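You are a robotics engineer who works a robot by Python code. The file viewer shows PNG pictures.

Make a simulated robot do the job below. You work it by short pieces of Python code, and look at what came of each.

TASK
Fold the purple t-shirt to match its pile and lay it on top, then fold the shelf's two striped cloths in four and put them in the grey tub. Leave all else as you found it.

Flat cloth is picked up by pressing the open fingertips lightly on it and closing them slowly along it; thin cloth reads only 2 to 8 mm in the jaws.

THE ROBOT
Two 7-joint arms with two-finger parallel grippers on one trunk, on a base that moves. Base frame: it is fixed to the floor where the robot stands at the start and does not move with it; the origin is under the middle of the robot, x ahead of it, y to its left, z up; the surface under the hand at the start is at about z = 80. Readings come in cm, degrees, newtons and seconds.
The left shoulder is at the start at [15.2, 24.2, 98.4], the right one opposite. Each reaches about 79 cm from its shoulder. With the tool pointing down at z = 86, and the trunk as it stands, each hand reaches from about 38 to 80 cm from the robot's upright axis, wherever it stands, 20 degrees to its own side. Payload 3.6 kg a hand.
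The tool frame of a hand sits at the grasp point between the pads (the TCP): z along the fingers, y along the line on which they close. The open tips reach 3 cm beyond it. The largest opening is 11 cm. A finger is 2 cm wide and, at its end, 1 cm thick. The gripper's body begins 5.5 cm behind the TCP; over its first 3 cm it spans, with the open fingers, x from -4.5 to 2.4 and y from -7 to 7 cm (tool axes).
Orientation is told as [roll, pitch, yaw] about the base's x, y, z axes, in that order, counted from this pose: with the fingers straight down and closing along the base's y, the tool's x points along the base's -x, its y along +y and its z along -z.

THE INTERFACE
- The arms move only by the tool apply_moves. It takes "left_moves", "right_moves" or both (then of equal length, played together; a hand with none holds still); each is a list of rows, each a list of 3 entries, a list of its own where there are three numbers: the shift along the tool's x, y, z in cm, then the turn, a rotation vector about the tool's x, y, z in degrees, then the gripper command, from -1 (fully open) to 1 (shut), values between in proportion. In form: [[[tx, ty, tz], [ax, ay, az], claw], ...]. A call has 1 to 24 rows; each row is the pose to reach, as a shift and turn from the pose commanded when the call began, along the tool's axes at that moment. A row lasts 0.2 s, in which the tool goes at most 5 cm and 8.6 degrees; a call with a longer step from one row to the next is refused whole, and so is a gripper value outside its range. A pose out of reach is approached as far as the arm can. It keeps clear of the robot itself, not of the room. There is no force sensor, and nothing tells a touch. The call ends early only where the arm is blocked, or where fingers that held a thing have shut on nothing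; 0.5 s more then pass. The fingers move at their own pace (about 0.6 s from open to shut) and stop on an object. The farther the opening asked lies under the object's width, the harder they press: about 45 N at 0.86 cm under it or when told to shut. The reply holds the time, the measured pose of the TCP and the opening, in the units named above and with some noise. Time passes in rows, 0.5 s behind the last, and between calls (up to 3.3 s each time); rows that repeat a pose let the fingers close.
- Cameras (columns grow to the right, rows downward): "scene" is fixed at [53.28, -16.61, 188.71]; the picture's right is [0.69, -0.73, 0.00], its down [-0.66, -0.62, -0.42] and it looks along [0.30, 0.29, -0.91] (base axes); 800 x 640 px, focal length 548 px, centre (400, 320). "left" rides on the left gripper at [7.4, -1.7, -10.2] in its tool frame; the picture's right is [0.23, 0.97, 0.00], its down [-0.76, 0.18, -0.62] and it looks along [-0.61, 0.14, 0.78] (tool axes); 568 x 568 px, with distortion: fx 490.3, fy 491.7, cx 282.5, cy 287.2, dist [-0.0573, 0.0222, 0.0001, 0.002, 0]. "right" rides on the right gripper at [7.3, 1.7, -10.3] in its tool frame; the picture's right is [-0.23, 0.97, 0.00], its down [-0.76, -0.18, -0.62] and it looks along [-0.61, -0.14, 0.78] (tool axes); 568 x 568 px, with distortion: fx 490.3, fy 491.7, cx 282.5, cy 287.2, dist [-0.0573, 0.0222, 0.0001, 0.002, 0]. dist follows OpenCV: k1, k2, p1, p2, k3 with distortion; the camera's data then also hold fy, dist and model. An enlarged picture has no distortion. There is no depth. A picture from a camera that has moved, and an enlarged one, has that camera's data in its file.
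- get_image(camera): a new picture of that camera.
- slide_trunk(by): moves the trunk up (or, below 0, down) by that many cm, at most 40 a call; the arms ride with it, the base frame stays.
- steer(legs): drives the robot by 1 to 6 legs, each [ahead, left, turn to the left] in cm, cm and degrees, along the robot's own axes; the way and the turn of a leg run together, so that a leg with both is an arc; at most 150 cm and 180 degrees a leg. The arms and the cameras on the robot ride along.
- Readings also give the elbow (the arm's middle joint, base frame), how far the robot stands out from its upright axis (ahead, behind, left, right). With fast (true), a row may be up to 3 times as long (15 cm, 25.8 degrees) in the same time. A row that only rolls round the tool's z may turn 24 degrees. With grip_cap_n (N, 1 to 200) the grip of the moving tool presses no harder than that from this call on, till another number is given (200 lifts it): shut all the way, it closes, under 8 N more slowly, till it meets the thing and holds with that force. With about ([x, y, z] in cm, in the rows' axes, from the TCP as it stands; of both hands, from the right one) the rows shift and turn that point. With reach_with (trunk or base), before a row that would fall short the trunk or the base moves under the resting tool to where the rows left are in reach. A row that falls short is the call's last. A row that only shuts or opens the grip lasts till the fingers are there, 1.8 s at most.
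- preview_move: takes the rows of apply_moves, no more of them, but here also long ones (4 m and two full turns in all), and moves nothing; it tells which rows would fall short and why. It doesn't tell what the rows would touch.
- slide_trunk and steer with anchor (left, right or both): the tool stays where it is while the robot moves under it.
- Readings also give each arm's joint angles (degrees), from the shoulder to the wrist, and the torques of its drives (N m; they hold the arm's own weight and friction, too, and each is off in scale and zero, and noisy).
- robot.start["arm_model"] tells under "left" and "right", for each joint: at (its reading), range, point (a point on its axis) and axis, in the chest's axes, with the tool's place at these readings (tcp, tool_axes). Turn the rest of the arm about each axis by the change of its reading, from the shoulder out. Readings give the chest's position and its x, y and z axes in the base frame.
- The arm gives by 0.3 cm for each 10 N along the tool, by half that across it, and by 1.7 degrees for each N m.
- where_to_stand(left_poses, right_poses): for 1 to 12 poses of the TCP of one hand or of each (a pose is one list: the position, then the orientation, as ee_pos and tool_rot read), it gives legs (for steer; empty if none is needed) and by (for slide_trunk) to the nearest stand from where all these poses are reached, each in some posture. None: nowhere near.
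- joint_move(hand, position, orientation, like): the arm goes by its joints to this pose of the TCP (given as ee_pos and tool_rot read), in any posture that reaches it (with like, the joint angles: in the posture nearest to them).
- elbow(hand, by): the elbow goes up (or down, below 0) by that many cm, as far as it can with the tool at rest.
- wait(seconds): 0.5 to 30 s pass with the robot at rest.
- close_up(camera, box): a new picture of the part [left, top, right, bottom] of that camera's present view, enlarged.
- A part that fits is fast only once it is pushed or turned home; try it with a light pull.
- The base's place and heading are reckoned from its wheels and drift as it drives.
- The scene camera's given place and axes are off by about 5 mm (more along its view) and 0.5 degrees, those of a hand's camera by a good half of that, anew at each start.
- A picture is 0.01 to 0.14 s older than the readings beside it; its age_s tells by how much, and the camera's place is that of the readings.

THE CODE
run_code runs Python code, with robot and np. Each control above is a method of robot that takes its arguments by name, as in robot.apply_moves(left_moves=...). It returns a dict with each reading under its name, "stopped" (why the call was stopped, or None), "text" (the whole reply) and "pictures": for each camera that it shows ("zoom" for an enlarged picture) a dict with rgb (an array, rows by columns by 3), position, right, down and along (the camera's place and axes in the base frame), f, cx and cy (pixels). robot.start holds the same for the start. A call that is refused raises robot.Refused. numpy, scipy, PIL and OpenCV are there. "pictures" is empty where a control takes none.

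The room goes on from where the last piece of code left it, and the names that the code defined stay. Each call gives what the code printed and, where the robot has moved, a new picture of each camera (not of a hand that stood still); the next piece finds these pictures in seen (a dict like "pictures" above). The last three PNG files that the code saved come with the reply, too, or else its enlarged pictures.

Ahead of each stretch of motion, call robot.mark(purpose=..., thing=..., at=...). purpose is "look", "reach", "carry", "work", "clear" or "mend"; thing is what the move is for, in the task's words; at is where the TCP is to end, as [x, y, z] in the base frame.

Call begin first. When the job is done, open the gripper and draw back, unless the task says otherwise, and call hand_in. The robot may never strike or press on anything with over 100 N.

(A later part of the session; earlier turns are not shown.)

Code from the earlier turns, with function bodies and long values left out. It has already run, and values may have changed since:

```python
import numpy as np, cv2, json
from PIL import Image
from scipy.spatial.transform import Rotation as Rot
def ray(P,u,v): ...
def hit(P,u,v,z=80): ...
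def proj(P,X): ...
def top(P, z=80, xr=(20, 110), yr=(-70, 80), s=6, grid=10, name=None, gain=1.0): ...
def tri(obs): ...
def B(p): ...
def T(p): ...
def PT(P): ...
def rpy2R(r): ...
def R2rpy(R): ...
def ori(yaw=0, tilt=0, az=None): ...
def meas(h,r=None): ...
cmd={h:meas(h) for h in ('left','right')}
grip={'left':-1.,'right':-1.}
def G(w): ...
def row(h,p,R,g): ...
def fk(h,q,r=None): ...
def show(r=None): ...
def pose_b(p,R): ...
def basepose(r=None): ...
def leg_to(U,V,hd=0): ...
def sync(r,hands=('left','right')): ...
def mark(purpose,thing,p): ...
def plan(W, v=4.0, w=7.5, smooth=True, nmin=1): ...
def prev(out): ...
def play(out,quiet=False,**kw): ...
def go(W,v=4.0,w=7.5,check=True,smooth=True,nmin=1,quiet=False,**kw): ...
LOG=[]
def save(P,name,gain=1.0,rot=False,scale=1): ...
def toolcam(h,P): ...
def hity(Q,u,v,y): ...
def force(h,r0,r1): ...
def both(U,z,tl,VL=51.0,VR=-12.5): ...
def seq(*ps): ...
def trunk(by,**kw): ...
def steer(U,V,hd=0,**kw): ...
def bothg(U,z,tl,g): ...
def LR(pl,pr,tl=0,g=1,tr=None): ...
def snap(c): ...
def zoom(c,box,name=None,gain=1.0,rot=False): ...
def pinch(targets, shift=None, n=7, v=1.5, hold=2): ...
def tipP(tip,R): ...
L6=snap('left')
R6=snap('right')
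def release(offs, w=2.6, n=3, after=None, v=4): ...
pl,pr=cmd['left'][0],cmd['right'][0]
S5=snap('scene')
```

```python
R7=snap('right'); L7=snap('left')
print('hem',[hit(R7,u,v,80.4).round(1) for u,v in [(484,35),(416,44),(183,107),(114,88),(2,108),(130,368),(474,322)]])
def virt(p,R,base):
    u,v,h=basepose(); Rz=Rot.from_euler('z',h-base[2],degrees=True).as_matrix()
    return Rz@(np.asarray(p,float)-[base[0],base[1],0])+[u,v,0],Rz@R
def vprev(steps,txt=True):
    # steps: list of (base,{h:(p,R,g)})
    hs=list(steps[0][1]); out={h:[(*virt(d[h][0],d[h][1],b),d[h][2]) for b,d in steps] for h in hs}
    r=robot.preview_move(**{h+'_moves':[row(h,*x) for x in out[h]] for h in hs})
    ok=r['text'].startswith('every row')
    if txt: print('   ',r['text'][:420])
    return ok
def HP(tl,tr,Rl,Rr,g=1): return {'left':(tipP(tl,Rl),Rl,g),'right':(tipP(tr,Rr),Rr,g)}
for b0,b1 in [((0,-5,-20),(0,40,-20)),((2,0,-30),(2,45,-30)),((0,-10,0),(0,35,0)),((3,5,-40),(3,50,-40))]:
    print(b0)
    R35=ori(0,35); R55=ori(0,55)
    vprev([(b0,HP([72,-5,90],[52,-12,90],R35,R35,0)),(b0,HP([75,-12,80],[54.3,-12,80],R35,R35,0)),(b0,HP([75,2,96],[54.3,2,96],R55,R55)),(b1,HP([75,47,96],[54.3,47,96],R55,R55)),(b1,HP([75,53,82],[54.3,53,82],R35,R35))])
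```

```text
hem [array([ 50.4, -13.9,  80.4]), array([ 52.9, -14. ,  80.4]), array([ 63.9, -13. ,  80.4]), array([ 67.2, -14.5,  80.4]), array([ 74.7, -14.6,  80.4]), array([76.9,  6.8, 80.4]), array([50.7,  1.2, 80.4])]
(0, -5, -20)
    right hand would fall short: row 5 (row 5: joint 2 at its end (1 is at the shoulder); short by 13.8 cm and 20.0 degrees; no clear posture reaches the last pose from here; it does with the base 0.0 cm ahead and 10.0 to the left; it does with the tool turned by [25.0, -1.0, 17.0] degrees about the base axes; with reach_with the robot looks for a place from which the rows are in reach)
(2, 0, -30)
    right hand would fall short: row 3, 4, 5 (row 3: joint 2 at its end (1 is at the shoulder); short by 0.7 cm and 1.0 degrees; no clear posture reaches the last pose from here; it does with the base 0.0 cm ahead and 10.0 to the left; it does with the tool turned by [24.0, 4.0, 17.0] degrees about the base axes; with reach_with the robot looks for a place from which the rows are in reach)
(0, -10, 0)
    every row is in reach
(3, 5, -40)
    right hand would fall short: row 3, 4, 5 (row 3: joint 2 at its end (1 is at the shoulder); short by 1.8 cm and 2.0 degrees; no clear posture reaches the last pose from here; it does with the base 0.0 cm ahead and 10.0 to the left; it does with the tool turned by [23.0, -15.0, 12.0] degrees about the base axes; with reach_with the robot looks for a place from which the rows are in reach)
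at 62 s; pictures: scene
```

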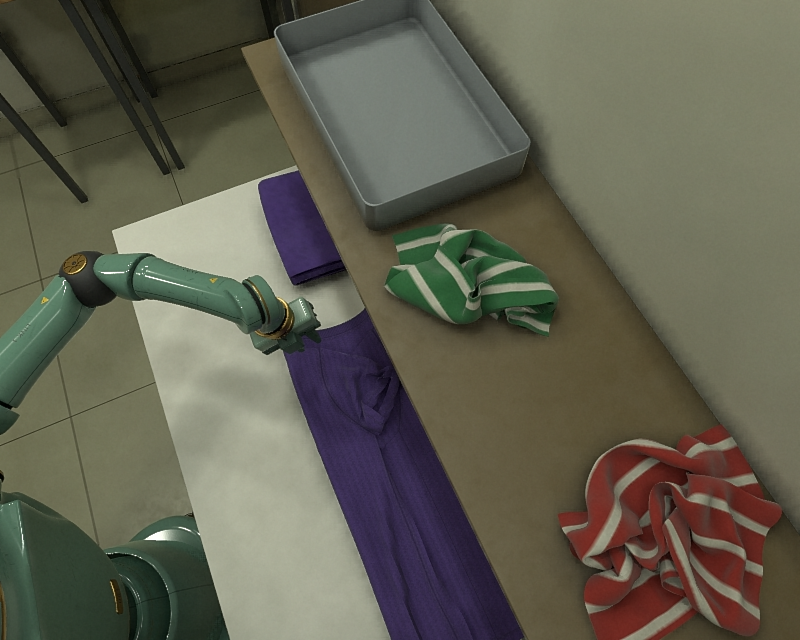

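```python
def wts(*ds):
    kw={h+'_poses':[pose_b(d[h][0],d[h][1]) for d in ds] for h in ds[0]}
    r=robot.where_to_stand(**kw)
    if r.get('legs') is None: print('none'); return
    u,v,h=basepose()
    for a,l,t in r['legs']:
        d=Rot.from_euler('z',h+t/2,degrees=True).apply([a,l,0]); u+=d[0]; v+=d[1]; h+=t
    print('stand',np.round([u,v,h],1),'by',r['by'])
for tl in (35,45,55):
    Rr=ori(0,tl)
    for U in (86,90):
        print(tl,U,end=' '); wts(HP([U,91,87],[U,70,87],Rr,Rr))
wts(HP([75,-12,80],[54.3,-12,80],R35,R35))
wts({'right':(np.array([85,-35,95]),ori(0,50))})
wts({'left':(np.array([85,20,95]),ori(0,50))},{'left':(np.array([95,20,95]),ori(0,50))})
for c,P in LOG[-12:]: print(c,P['position'].round(0))
```

```text
35 86 stand [ 45.4 118.5 -29.8] by 0.0
35 90 stand [ 53.  111.1 -14.8] by 0.0
45 86 stand [ 45.4 118.5 -29.8] by 0.0
45 90 stand [ 45.4 118.5 -29.8] by 0.0
55 86 stand [ 8.1 73.4  0.2] by 0.0
55 90 stand [ 45.4 118.5 -29.8] by 0.0
stand [  0.8   5.9 -29.8] by -10.0
stand [ 8.3  5.9 30.2] by 0.0
stand [ 15.8   5.9 -29.8] by 10.0
right [ 54. -20. 100.]
left [27. 48. 96.]
right [ 39. -20.  96.]
left [27. 48. 96.]
right [ 39. -20.  96.]
scene [ 56.   5. 189.]
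left [60. 48. 94.]
right [ 49. -20.  93.]
scene [ 56.   5. 189.]
scene [ 56.   5. 189.]
right [ 51. -19. 102.]
left [ 51.  56. 104.]
at 62 s; pictures: scene
```

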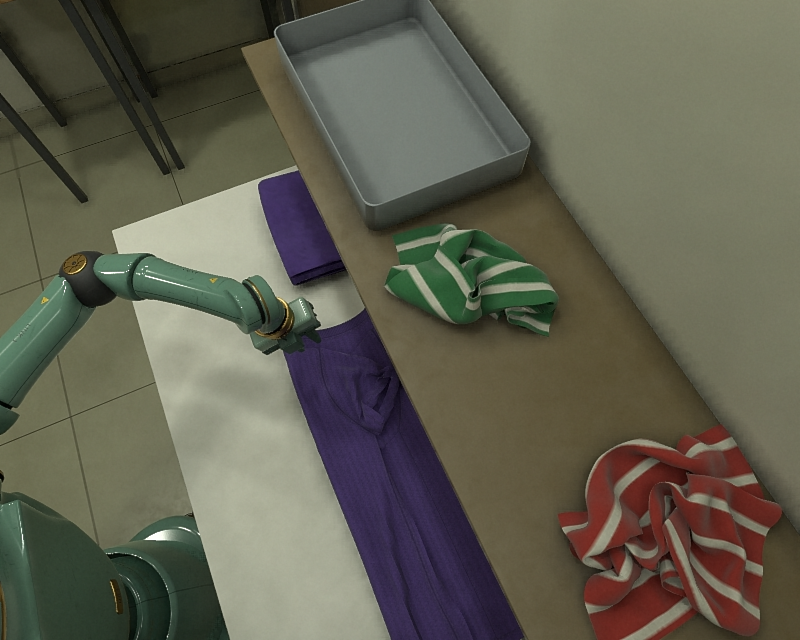

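```python
Zl=zoom('left',[200,190,440,400],'z2.png',3.0,False)
Zs=zoom('scene',[335,355,415,450],'z1.png',2.2)
a=top(Zl,z=81,xr=(54,76),yr=(24,50),s=28,grid=2,gain=3); b=top(Zs,z=81,xr=(54,76),yr=(24,50),s=28,grid=2,gain=2.2)
Image.fromarray(np.hstack([a,b])).save('t1.png')
```

```text
at 62 s; pictures: z2.png, z1.png, t1.png
```

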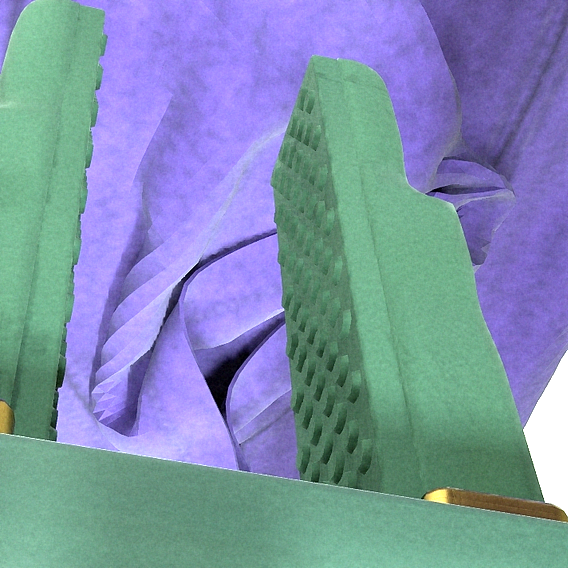

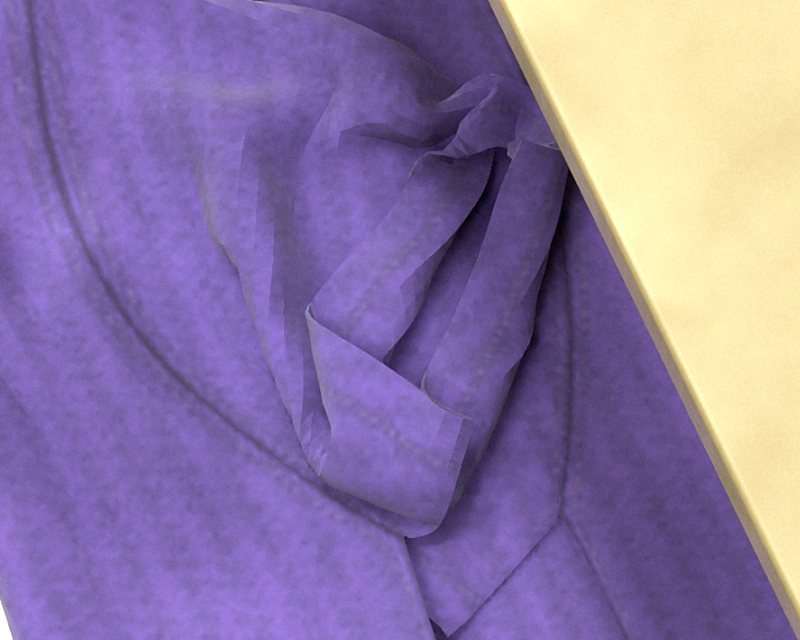

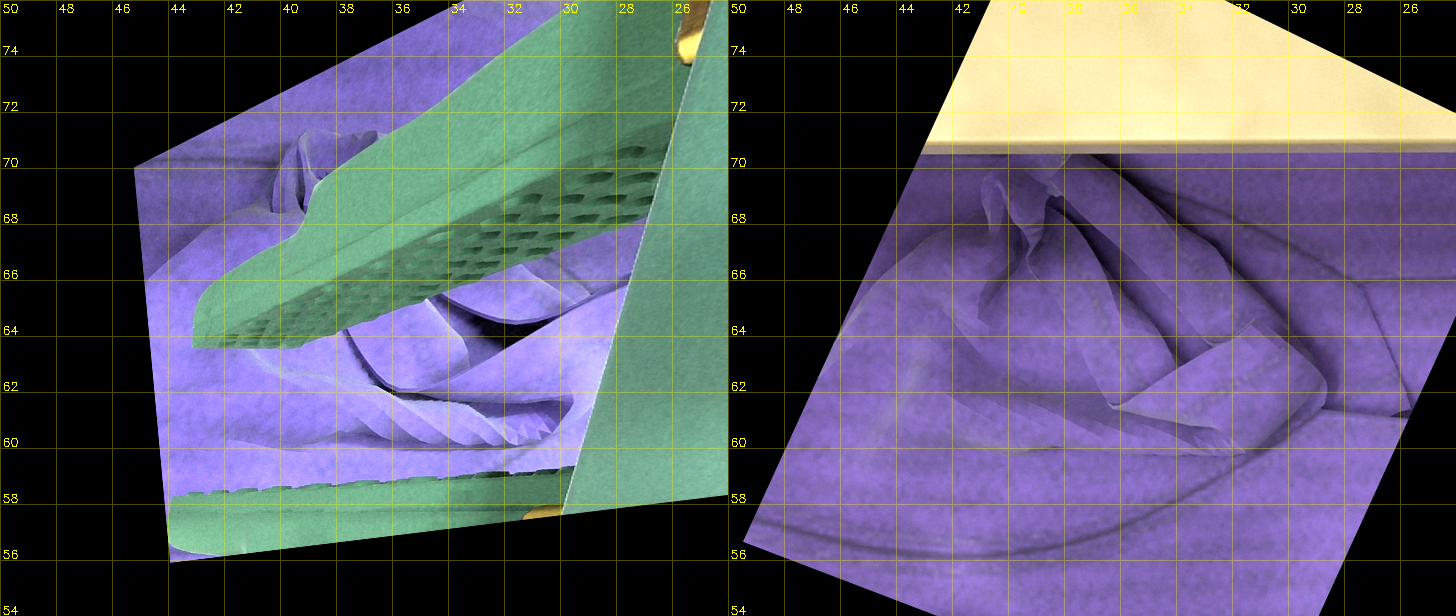

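```python
bA=(2,1,-28)
g=G(5.5)
d=HP([72,-11,86.5],[52,-11,86.5],R35,R35,g)
W={h:[(*virt(d[h][0],d[h][1],bA),g)] for h in d}
print({h:W[h][0][0].round(1) for h in W})
ok=vprev([(bA,d),(bA,HP([75,-12,80],[54.3,-12,80],R35,R35,0))])
mark('reach','purple t-shirt',tipP([75,-12,80],R35))
if ok:
    r=go(W)
    r=steer(*bA)
```

```text
{'left': array([59.1, 42.6, 89. ]), 'right': array([41.5, 33.1, 89. ])}
    every row is in reach
preview 16 rows: every row is in reach
t 65.9 stopped None base [1.59, 21.86, -21.8] trunk [-21.5, 54.9] chest [  2.   21.  110.1]
left [59.1  42.51 88.97] rpy [  0.2 -34.9  28.3] w 5.48 elb [ 31.3  59.8 106.5] err [-0.03 -0.04  0.01]
   q [96.7, 33.0, -89.3, 89.9, 81.2, -102.4, 119.6] tq [15.69, -0.07, 7.9, 0.04, -0.41, -0.18, 0.01]
right [41.4  33.08 88.99] rpy [  0.  -34.8  28.2] w 5.5 elb [ 35.1  -0.7 106.8] err [-0.1  -0.02  0.03]
   q [98.7, 1.0, -94.9, 102.8, 77.8, -93.2, 107.0] tq [13.34, -1.22, 7.23, 0.77, -0.6, -0.17, 0.0]
leg [13.37, -17.36, -28.2] base [  2.11   1.19 -28.  ]
t 68.4 stopped None base [2.4, 0.31, -50.0] trunk [-21.5, 54.8] chest [  9.4  -2.9 110.1]
left [ 69.93 -10.72  88.95] rpy [  0.4 -34.8  -0. ] w 5.48 elb [ 53.6  17.6 106.5] err [0. 0. 0.]
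   q [96.8, 32.9, -89.4, 89.9, 81.3, -102.4, 119.5] tq [15.33, 0.93, 7.82, 0.22, -0.44, -0.3, 0.06]
right [ 49.93 -10.76  88.98] rpy [  0.1 -34.8   0.1] w 5.5 elb [ 28.4 -37.5 106.8] err [0. 0. 0.]
   q [98.7, 1.1, -94.9, 102.7, 77.8, -93.0, 106.7] tq [13.78, -2.25, 7.09, 0.75, -0.49, -0.21, 0.03]
at 68 s; pictures: scene, right, left
```

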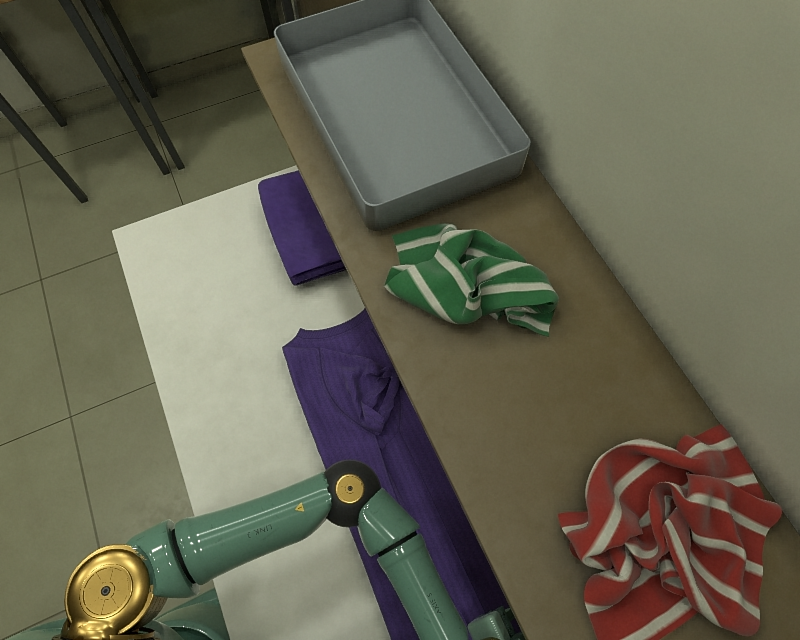

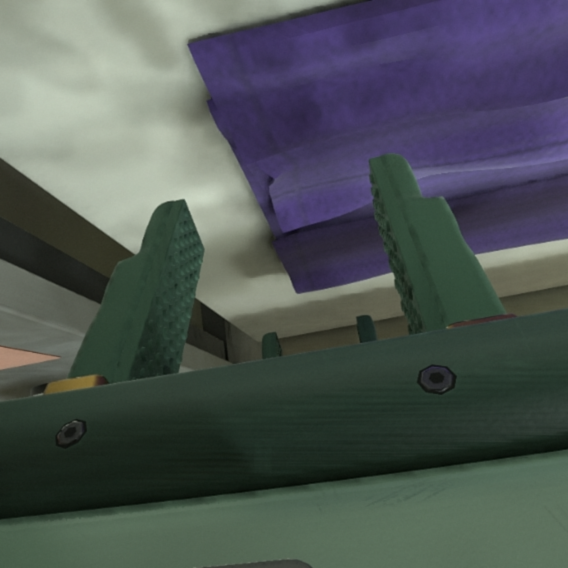

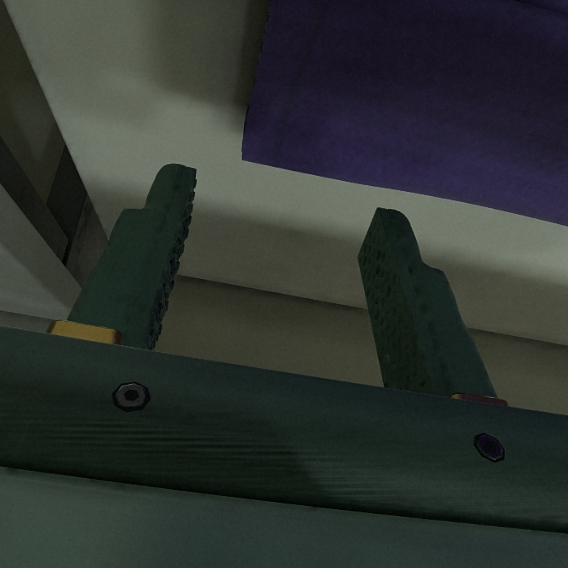

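```python
L8=snap('left'); R8=snap('right')
print('L',[hit(L8,u,v,80.3).round(1) for u,v in [(242,160),(270,2),(566,225)]])
print('R',[hit(R8,u,v,80.3).round(1) for u,v in [(188,42),(207,100),(222,135),(273,240),(297,292),(365,1)]])
print(tri([(L8,242,160),(R8,297,292)]))
a=top(L8,z=80.3,xr=(45,82),yr=(-22,2),s=20,grid=2,gain=2.5); b=top(R8,z=80.3,xr=(45,82),yr=(-22,2),s=20,grid=2,gain=1.3)
Image.fromarray(np.hstack([a,b])).save('t1.png')
```

```text
L [array([ 79.3, -12.1,  80.3]), array([ 69.6, -12.3,  80.3]), array([78.7,  5.7, 80.3])]
R [array([ 50.6, -13. ,  80.3]), array([ 53.6, -13.3,  80.3]), array([ 56. , -13.5,  80.3]), array([ 68.7, -13.8,  80.3]), array([ 82. , -14.2,  80.3]), array([50.8, -6.9, 80.3])]
(array([ 74.31982217, -12.74594603,  82.90651142]), [0.6393921633437287, 0.63939216334372])
at 68 s; pictures: t1.png
```

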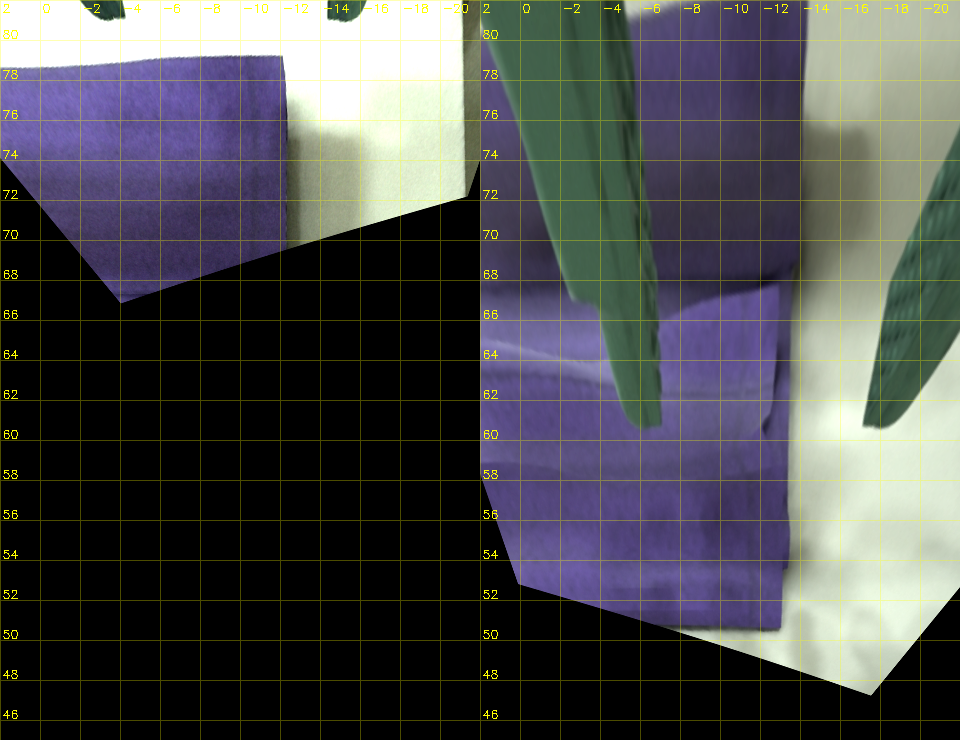

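```python
R20=ori(0,20)
pl=tipP([76.3,-9.95,80.1],R20); pr=tipP([54.8,-10.95,80.1],R20)
r=go({'left':[(pl+[0,0,2],R20)],'right':[(pr+[0,0,2],R20)]},quiet=True); r0=r
mark('work','purple t-shirt',pl)
r=pinch({'left':(pl,R20),'right':(pr,R20)},shift={'left':[0,2.3,0],'right':[0,2.3,0]},n=9)
print(force('left',r0,r),force('right',r0,r))
```

```text
preview 2 rows: every row is in reach
preview 15 rows: every row is in reach
t 73.4 stopped None base [2.41, 0.35, -49.9] trunk [-21.5, 54.8] chest [  9.3  -2.7 110.2]
left [75.08 -7.78 83.57] rpy [ -0.2 -20.6  -0. ] w 0.73 elb [ 53.1  16.7 104. ] err [-0.19 -0.13  0.65]
   q [91.2, 30.6, -83.7, 66.5, 88.8, -91.6, 93.5] tq [10.91, 1.64, 4.01, -0.27, 0.25, -0.34, 0.06]
right [53.69 -8.65 83.4 ] rpy [ -0.1 -20.2   0.3] w 0.75 elb [ 29.9 -31.6 104.1] err [-0.09  0.    0.48]
   q [93.2, -9.7, -94.2, 76.1, 89.2, -89.6, 88.0] tq [10.17, -3.7, 3.79, 0.8, 0.51, 0.21, 0.03]
(array([ 0.5, -2.8,  9.1]), 10.2) (array([-2.5, -4.4, 11.9]), 9.9)
at 73 s; pictures: scene, right, left
```

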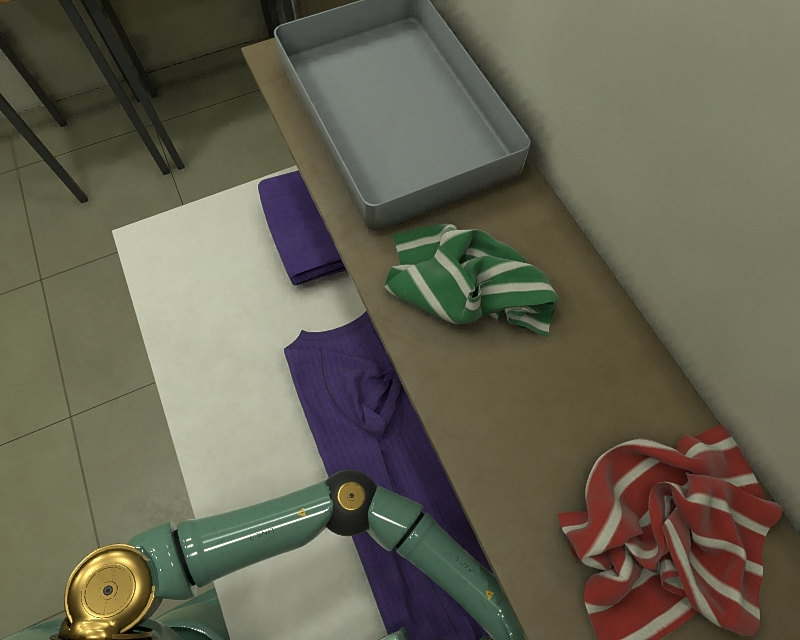

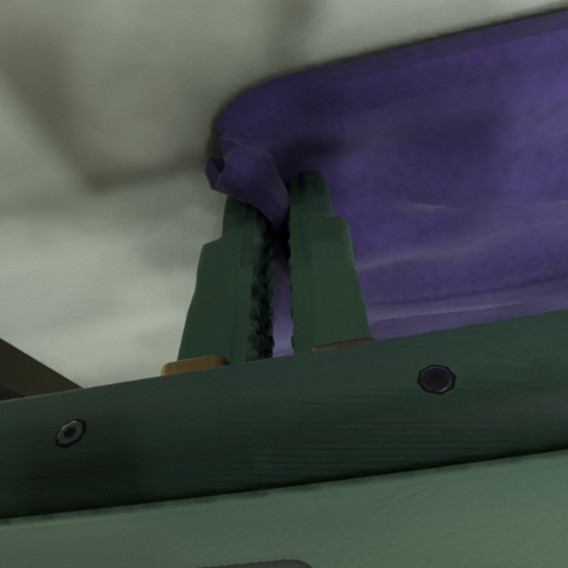

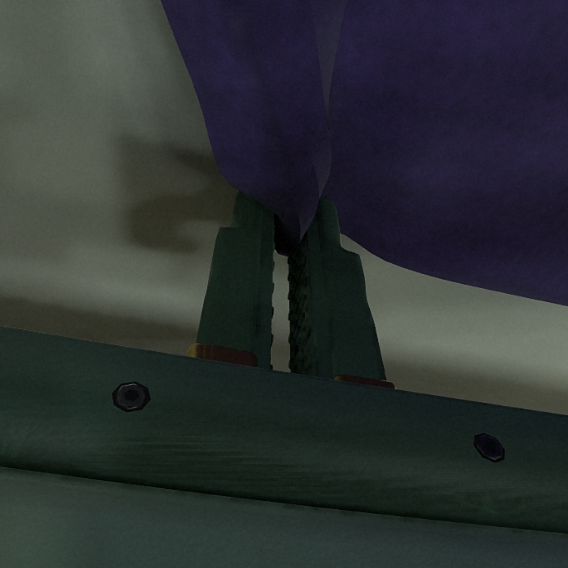

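```python
b0=basepose(); print(b0)
def HH(V,z,tl,tr,dU=0): return HP([76.3+dU,V+0.5,z],[54.8+dU,V-0.5,z],ori(0,tl),ori(0,tr))
for rel1,rel2,tl,tr in [(2,12,45,30),(2,12,45,20),(1,10,40,20),(0,9,40,10)]:
    bb=(b0[0],b0[1]+52-rel2,b0[2]); sh=52-rel2
    print(rel1,rel2,tl,tr)
    vprev([(b0,HH(-6,85,25,20)),(b0,HH(rel1,93,tl,tr)),(bb,HH(rel1+sh+5,89,tl-10,tr)),(bb,HH(52,83,25,20))])
```

```text
(np.float64(2.1034007818103886), np.float64(1.2273162392307235), np.float64(-27.9))
2 12 45 30
    right hand would fall short: row 3, 4 (row 3: joint 2 at its end (1 is at the shoulder); short by 6.3 cm and 0.0 degrees; no clear posture reaches the last pose from here; it does with the base 0.0 cm ahead and 20.0 to the left; with reach_with the robot looks for a place from which the rows are in reach)
2 12 45 20
    right hand would fall short: row 2, 3, 4 (row 2: joint 2 at its end (1 is at the shoulder); short by 2.7 cm and 0.0 degrees; no clear posture reaches the last pose from here; it does with the base 0.0 cm ahead and 20.0 to the left; with reach_with the robot looks for a place from which the rows are in reach)
1 10 40 20
    right hand would fall short: row 2, 3, 4 (row 2: joint 2 at its end (1 is at the shoulder); short by 1.4 cm and 0.0 degrees; no clear posture reaches the last pose from here; it does with the base 0.0 cm ahead and 10.0 to the left; it does with the tool turned by [11.0, -27.0, 7.0] degrees about the base axes; with reach_with the robot looks for a place from which the rows are in reach)
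0 9 40 10
    right hand would fall short: row 2, 3, 4 (row 2: joint 2 at its end (1 is at the shoulder); short by 3.1 cm and 3.0 degrees; no clear posture reaches the last pose from here; it does with the base 0.0 cm ahead and 10.0 to the left; it does with the tool turned by [11.0, -27.0, 7.0] degrees about the base axes; with reach_with the robot looks for a place from which the rows are in reach)
at 73 s; pictures: scene
```

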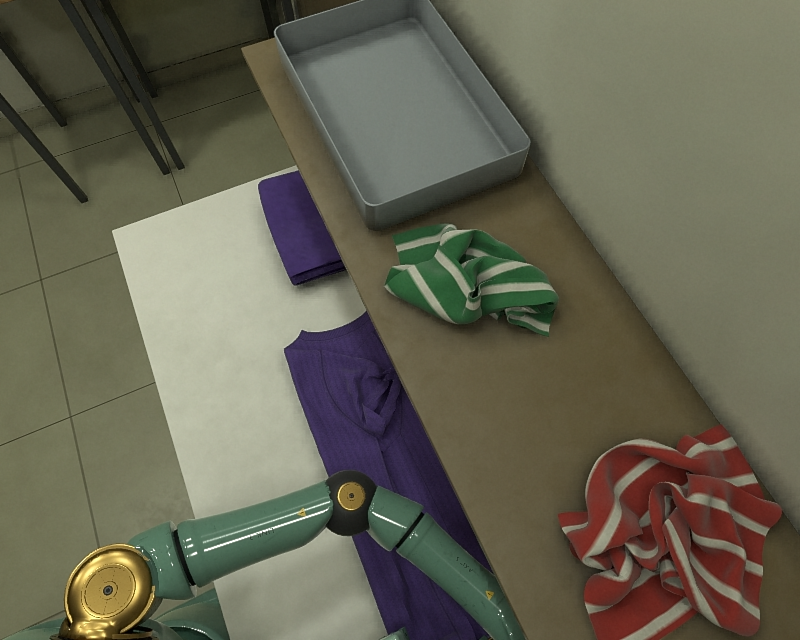

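```python
mark('work','purple t-shirt',tipP([76,52,82],R20))
r=go(seq(HH(-6,84.5,25,22),HH(0,94,48,35,-1)),v=3)
b=basepose(); r=steer(b[0],b[1]+42,b[2])
```

```text
preview 6 rows: every row is in reach
t 75.9 stopped None base [2.41, 0.35, -49.9] trunk [-21.5, 54.8] chest [  9.5  -2.7 110.1]
left [73.08  0.63 96.01] rpy [ -0.3 -48.1   0.2] w 0.44 elb [ 51.7  28.8 108.2] err [0.01 0.13 0.  ]
   q [98.9, 53.5, -85.6, 107.3, 71.5, -101.8, 115.0] tq [12.64, 0.39, 8.1, -0.18, -0.78, -0.14, 0.02]
right [52.1  -0.45 96.37] rpy [ -0.  -35.1   0.1] w 0.44 elb [ 31.  -27.6 111.8] err [ 0.02  0.05 -0.09]
   q [107.7, -17.6, -89.0, 85.5, 89.6, -97.9, 107.6] tq [12.67, -0.02, 6.97, -0.5, -0.49, -0.26, 0.05]
leg [-19.65, 37.12, 0.0] base [  1.85  43.15 -28.  ]
t 79.4 stopped None base [17.88, 39.31, -50.0] trunk [-21.4, 54.9] chest [  9.3  39.  110.1]
left [72.96 42.07 95.93] rpy [ -0.3 -48.1  -0.1] w 0.44 elb [ 51.6  70.3 108.1] err [0. 0. 0.]
   q [98.9, 53.5, -85.6, 107.3, 71.4, -101.8, 114.9] tq [13.49, 0.06, 8.15, -0.16, -0.65, -0.28, 0.07]
right [51.96 41.1  96.35] rpy [  0.  -35.1  -0.1] w 0.44 elb [ 30.7  14.  111.8] err [0. 0. 0.]
   q [107.7, -17.7, -89.0, 85.5, 89.6, -97.9, 107.7] tq [12.43, 0.13, 7.11, -0.28, -0.46, -0.24, 0.04]
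at 80 s; pictures: scene, right, left
```

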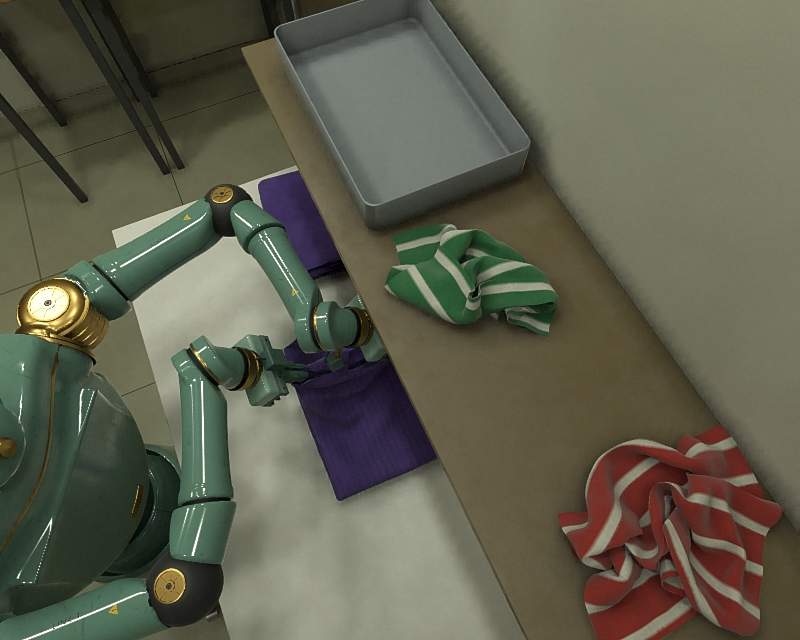

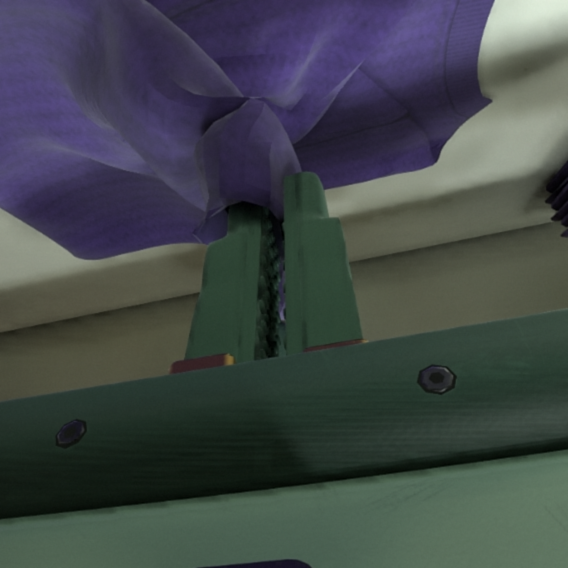

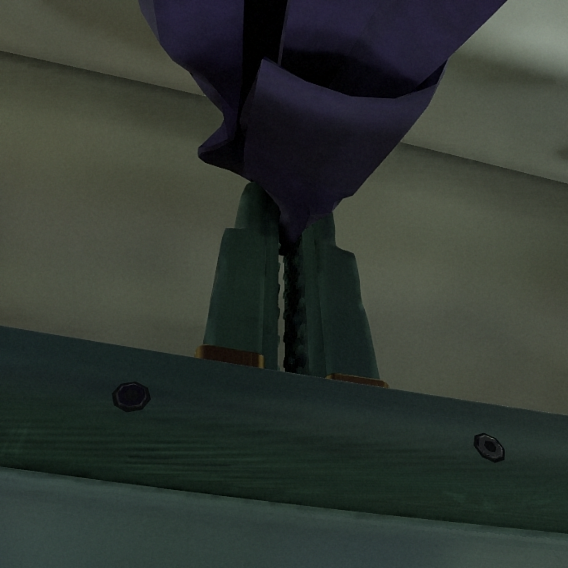

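```python
Zs=zoom('scene',[265,310,445,510],'z1.png',2.0)
S6=snap('scene'); top(Zs,z=80.8,xr=(42,74),yr=(10,62),s=16,grid=2,name='t1.png',gain=2)
L9=snap('left'); R9=snap('right'); save(L9,'z2.png',3)
print([hit(S6,u,v,80.8).round(1) for u,v in [(339,500),(436,460),(284,348)]])
print([hit(R9,u,v,80.5).round(1) for u,v in [(80,259),(438,160),(492,101)]])
```

```text
[array([50.2, 20.4, 80.8]), array([70.1, 19.5, 80.8]), array([51.2, 53.8, 80.8])]
[array([82.9, 15.6, 80.5]), array([78.1, 51.6, 80.5]), array([71.2, 54.6, 80.5])]
at 80 s; pictures: z1.png, t1.png, z2.png
```

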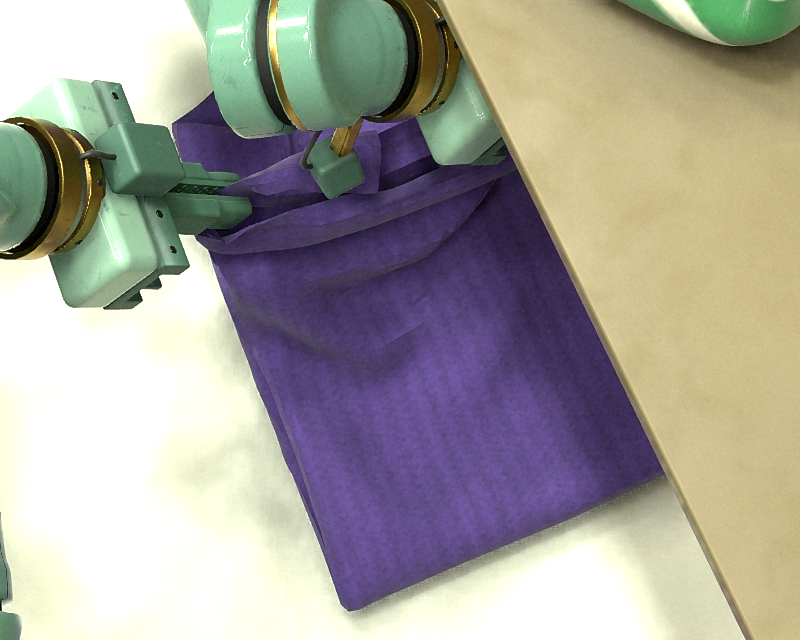

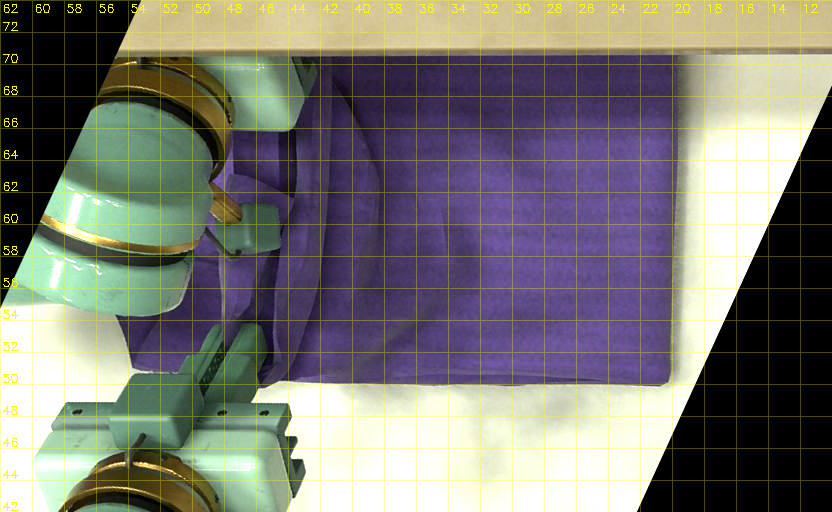

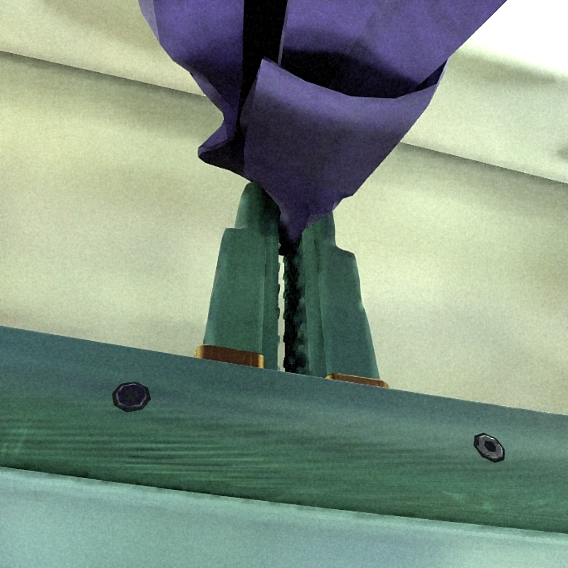

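```python
p,R=meas('right'); print('tip',p+3*R[:,2], hit(Zs,252,207,(p+3*R[:,2]-0.95*R[:,0])[2]).round(1),(p+3*R[:,2]-0.95*R[:,0]-0.7*R[:,1]).round(1))
b=basepose(); r=steer(b[0],b[1]+11,b[2],anchor='both')
r=go(seq(HH(46,88.5,38,30,-0.5),HH(49.5,83.3,28,25,-0.3)),v=2.5)
Zs=zoom('scene',[265,310,445,510],'z1.png',2.0)
top(Zs,z=81,xr=(42,74),yr=(10,62),s=16,grid=2,name='t1.png',gain=2)
```

```text
tip [53.68342386 41.09343747 93.89555085] [54.1 40.8 94.4] [54.5 40.4 94.4]
leg [-5.16, 9.71, 0.0] base [  1.38  53.93 -28.2 ]
t 82.7 stopped None base [21.48, 49.49, -50.2] trunk [-21.4, 54.9] chest [  9.4  50.  110.1]
left [72.98 41.93 95.97] rpy [ -0.2 -48.4  -0.2] w 0.44 elb [ 53.7  70.5 107.7] err [0. 0. 0.]
   q [99.0, 33.7, -85.3, 91.6, 71.9, -106.7, 119.3] tq [15.28, 0.03, 7.84, 0.14, -0.7, -0.24, 0.07]
right [51.97 41.06 96.4 ] rpy [  0.  -35.   -0.2] w 0.44 elb [ 28.3  15.2 111.1] err [0. 0. 0.]
   q [106.1, 1.0, -88.1, 98.7, 88.5, -95.6, 101.3] tq [14.59, -1.22, 7.24, -0.29, -0.55, -0.24, 0.06]
preview 6 rows: every row is in reach
t 85.2 stopped None base [21.47, 49.49, -50.2] trunk [-21.4, 54.9] chest [  9.4  50.  110.1]
left [74.56 50.15 86.01] rpy [ -0.  -28.1  -0. ] w 0.44 elb [ 52.7  76.1 104.3] err [-0.03  0.15  0.06]
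   q [90.2, 43.3, -81.9, 85.2, 82.0, -94.1, 100.9] tq [14.54, 1.51, 7.67, 0.77, -0.36, -0.06, 0.06]
right [53.26 49.15 86.05] rpy [  0.2 -25.1  -0.1] w 0.44 elb [ 30.4  24.3 105.4] err [0.02 0.15 0.03]
   q [95.7, -16.0, -94.1, 76.9, 86.7, -91.1, 95.9] tq [13.47, -3.04, 6.63, 0.58, -0.39, -0.13, 0.08]
at 86 s; pictures: scene, right, left, z1.png, t1.png
```

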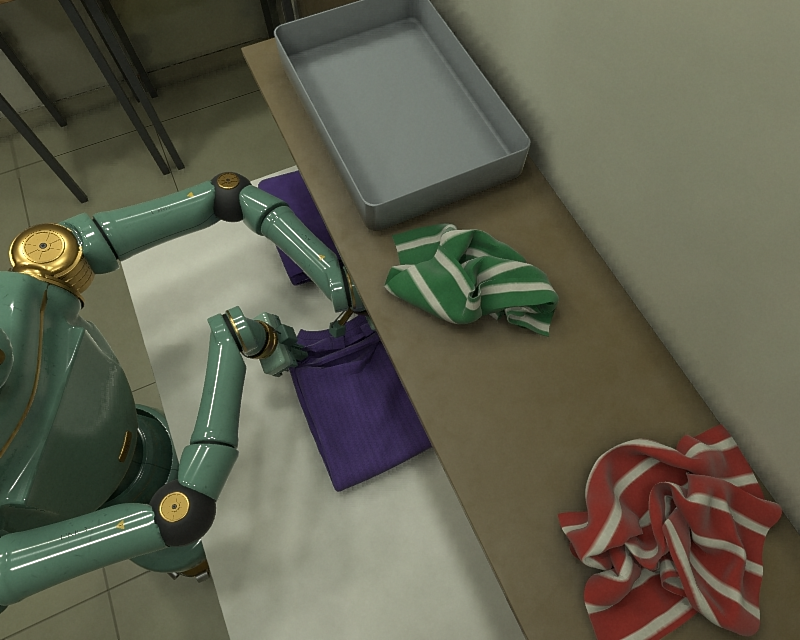

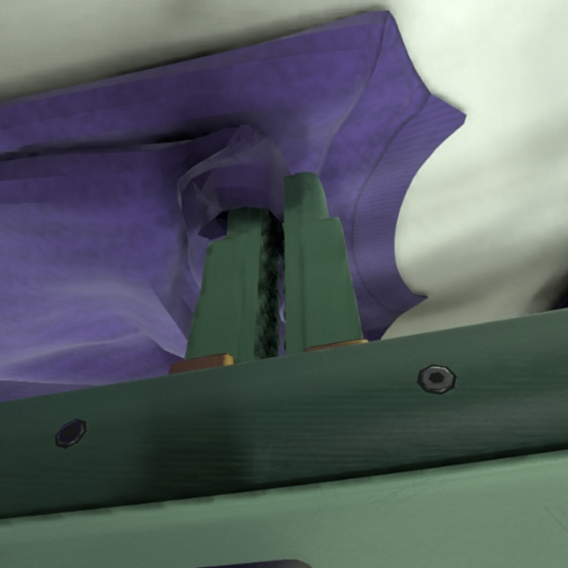

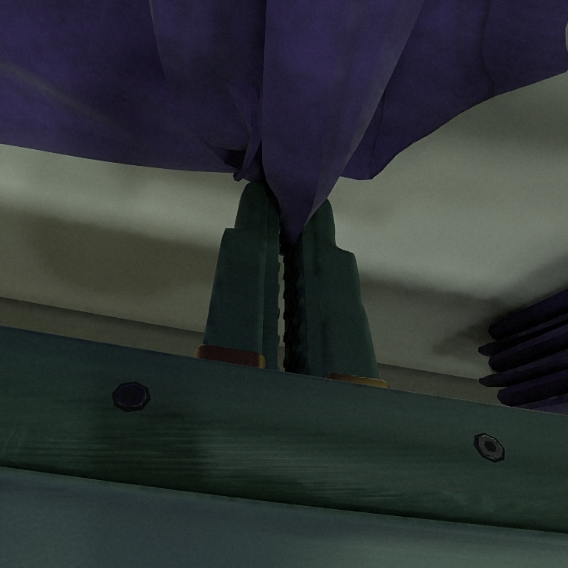

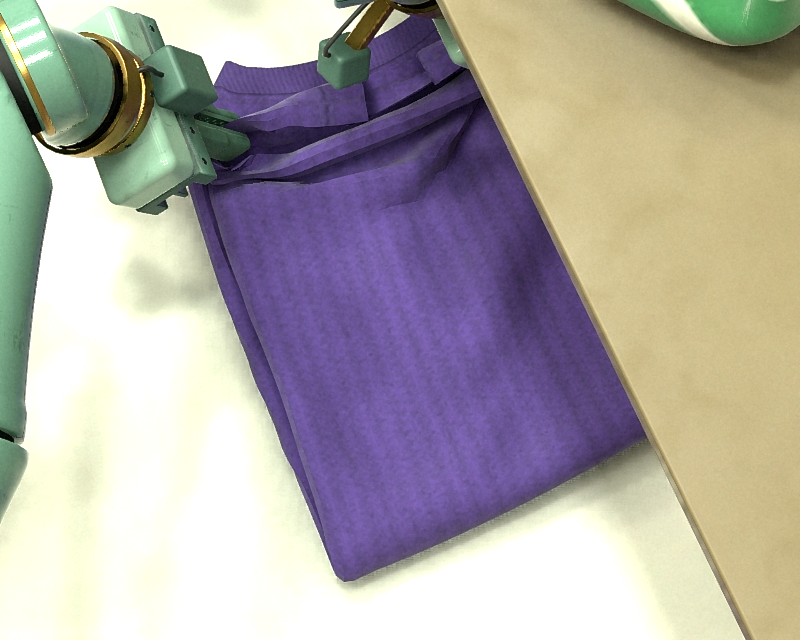

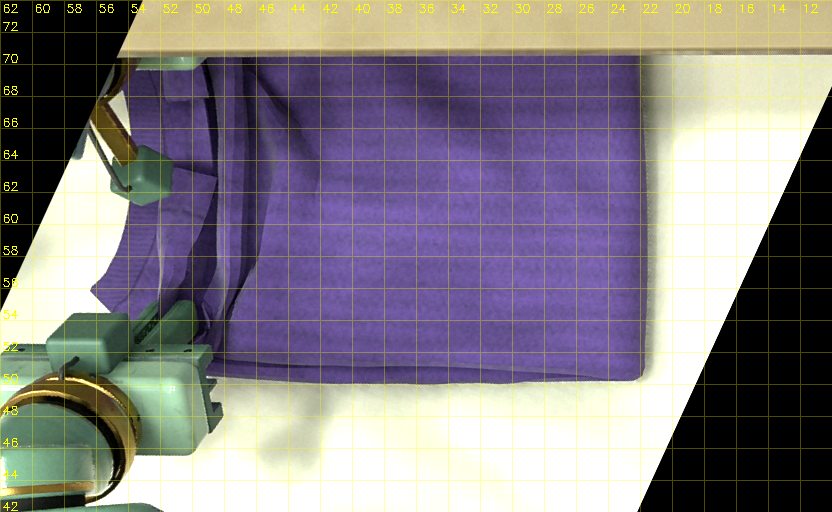

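```python
def leanV(R,a): return Rot.from_euler('x',a,degrees=True).as_matrix()@R   # a>0: fingers point toward +V
def fingerP(ft,R,w,side): return np.asarray(ft,float)-3*R[:,2]-side*(w/2+0.5)*R[:,1]
o={}
for h,U,V0,tl in (('left',76.0,49.3,28),('right',54.5,48.3,25)):
    rows=[]
    for V,z,a,w in [(V0+0.3,82.6,0,0.44),(V0+0.4,82.2,2,1.5),(V0+0.5,82.0,4,2.6),(V0+0.7,81.9,6,3.0),(V0+2,81.8,10,3.0),(V0+3.5,81.75,14,3.0),(V0+5,81.7,18,3.0),(V0+6.5,81.8,22,3.0),(V0+7.3,83.5,24,3.2),(V0+6,86,20,4),(V0+3,87,13,5),(V0,87,6,6),(V0-2,87,0,6.5)]:
        R=leanV(ori(0,tl),a); rows.append((fingerP([U,V,z],R,w,-1),R,1.0 if w<0.5 else G(w)))
    o[h]=rows
mark('work','purple t-shirt',o['left'][7][0])
if prev(o): play(o)
Zs=zoom('scene',[265,310,445,510],'z1.png',2.0)
```

```text
preview 13 rows: every row is in reach
t 90.2 stopped None base [21.47, 49.49, -50.2] trunk [-21.4, 54.9] chest [  9.4  50.  110.1]
left [74.58 51.21 89.68] rpy [  0.  -28.    0.1] w 6.49 elb [ 52.8  77.1 106. ] err [-0.01  0.16  0.03]
   q [93.5, 45.5, -80.7, 87.5, 86.7, -98.8, 101.3] tq [14.25, 1.38, 7.9, 0.84, -0.39, -0.01, 0.01]
right [53.25 50.14 89.77] rpy [  0.  -25.1  -0. ] w 6.51 elb [ 30.8  25.1 107.5] err [0.01 0.09 0.05]
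   q [99.3, -17.7, -90.9, 76.3, 91.5, -95.3, 96.9] tq [13.58, -2.36, 6.8, 0.29, -0.28, -0.25, 0.02]
at 90 s; pictures: scene, right, left, z1.png
```

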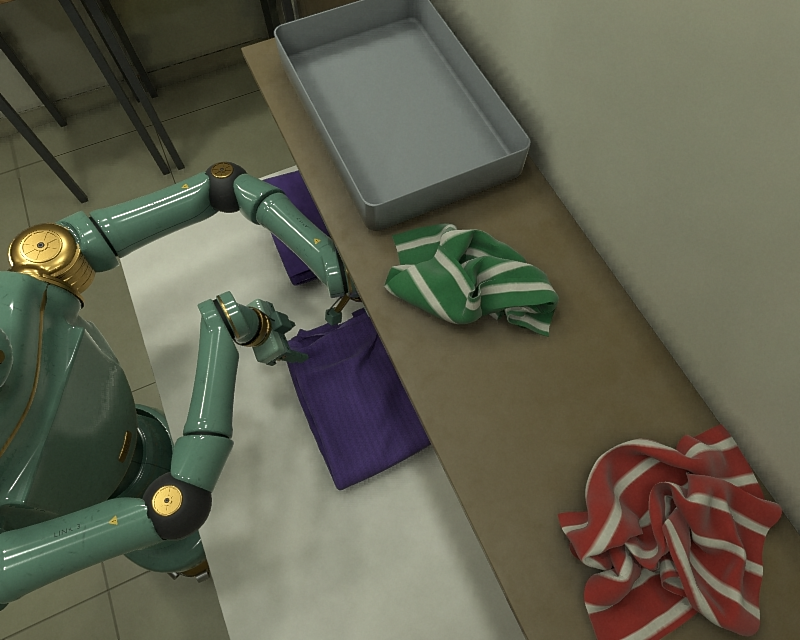

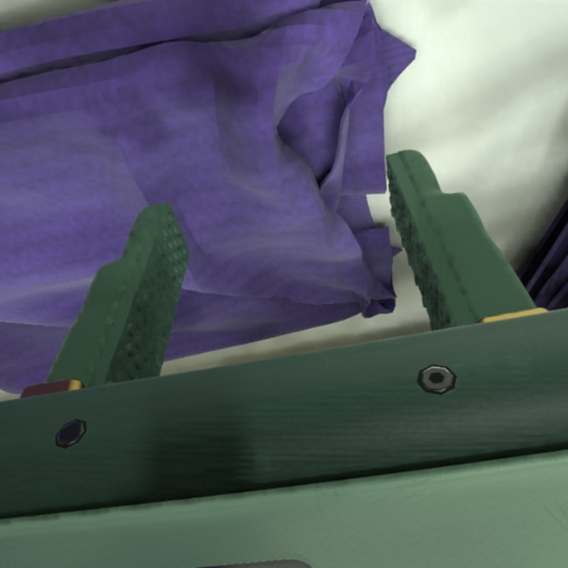

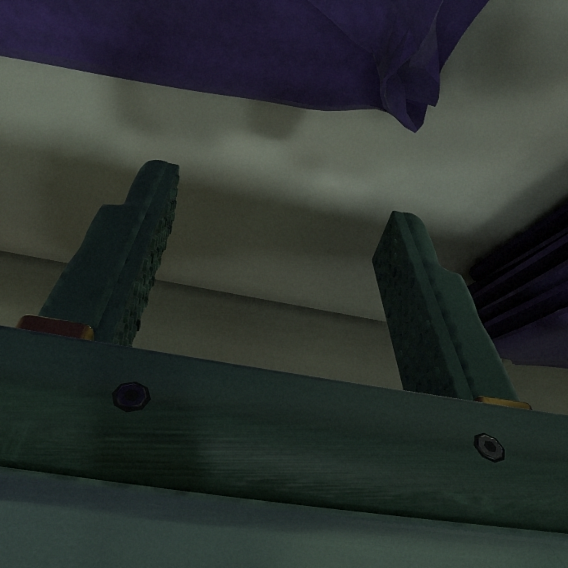

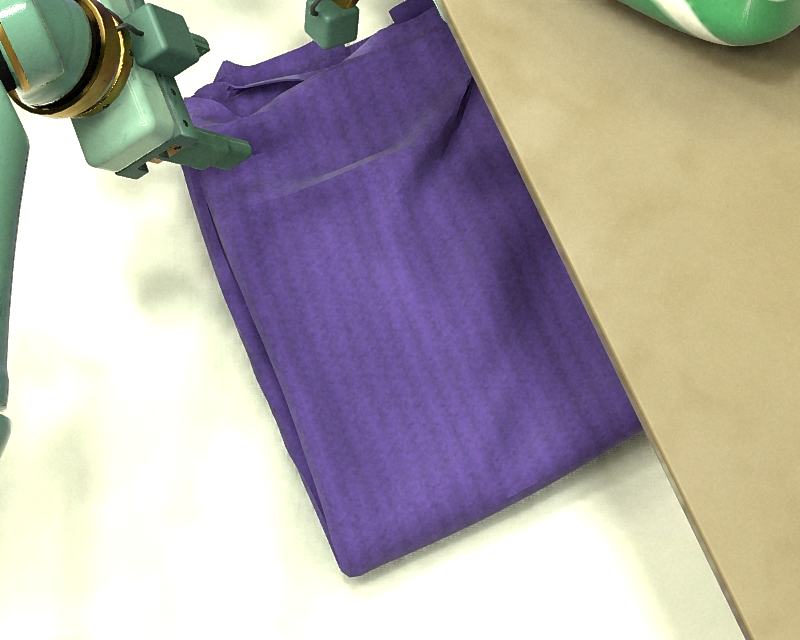

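```python
L10=snap('left'); R10=snap('right'); S10=snap('scene')
print('far edge',[hit(L10,u,v,81).round(1) for u,v in [(2,57),(200,96),(330,110),(416,131),(438,100)]])
print('near',[hit(R10,u,v,80.5).round(1) for u,v in [(416,52),(2,38),(365,2),(386,192)]])
print('scene',[hit(S10,u,v,80.8).round(1) for u,v in [(341,490),(431,446),(299,329),(286,341)]])
def pressP(c,yaw,lean,z0,half=10.35):
    # press poses: c centre of the four tips, yaw = packet's turn
    d=np.array([np.cos(np.radians(yaw)),np.sin(np.radians(yaw)),0]); out={}
    for h,s,y0 in (('left',1,-180),('right',-1,0)):
        R=ori(yaw+y0,lean,yaw); tip=np.array([c[0],c[1],z0+0.95*np.sin(np.radians(lean))])+s*half*d+0.9*np.sin(np.radians(lean))/0.342*d*0.5
        out[h]=(tipP(tip,R),R,G(10))
    return out
C0=np.array([64.6,43.5]); C1=np.array([52,41])
hov=pressP(C0,0,20,85.5)
mid={'left':((cmd['left'][0]+hov['left'][0])/2+[0,0,0.5],ori(-90,22,0),G(8)),'right':((cmd['right'][0]+hov['right'][0])/2,ori(0,22),G(8))}
steps=[mid,hov,pressP(C0,0,20,80.6)]+[pressP(C0+(C1-C0)*f,62*f,20*(1-f),80.6) for f in (0.25,0.5,0.75,1)]
vprev([(basepose(),d) for d in steps])
```

```text
far edge [array([78.4, 39.9, 81. ]), array([78.1, 47.6, 81. ]), array([77.3, 52.8, 81. ]), array([77.3, 56.4, 81. ]), array([75.5, 56.4, 81. ])]
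near [array([55.6, 55.8, 80.5]), array([50.8, 41.8, 80.5]), array([53.1, 54. , 80.5]), array([64. , 54.4, 80.5])]
scene [array([51.3, 21.9, 80.8]), array([70.4, 22.3, 80.8]), array([55.6, 56.6, 80.8]), array([52.1, 55.1, 80.8])]
    every row is in reach
at 90 s; pictures: scene
```

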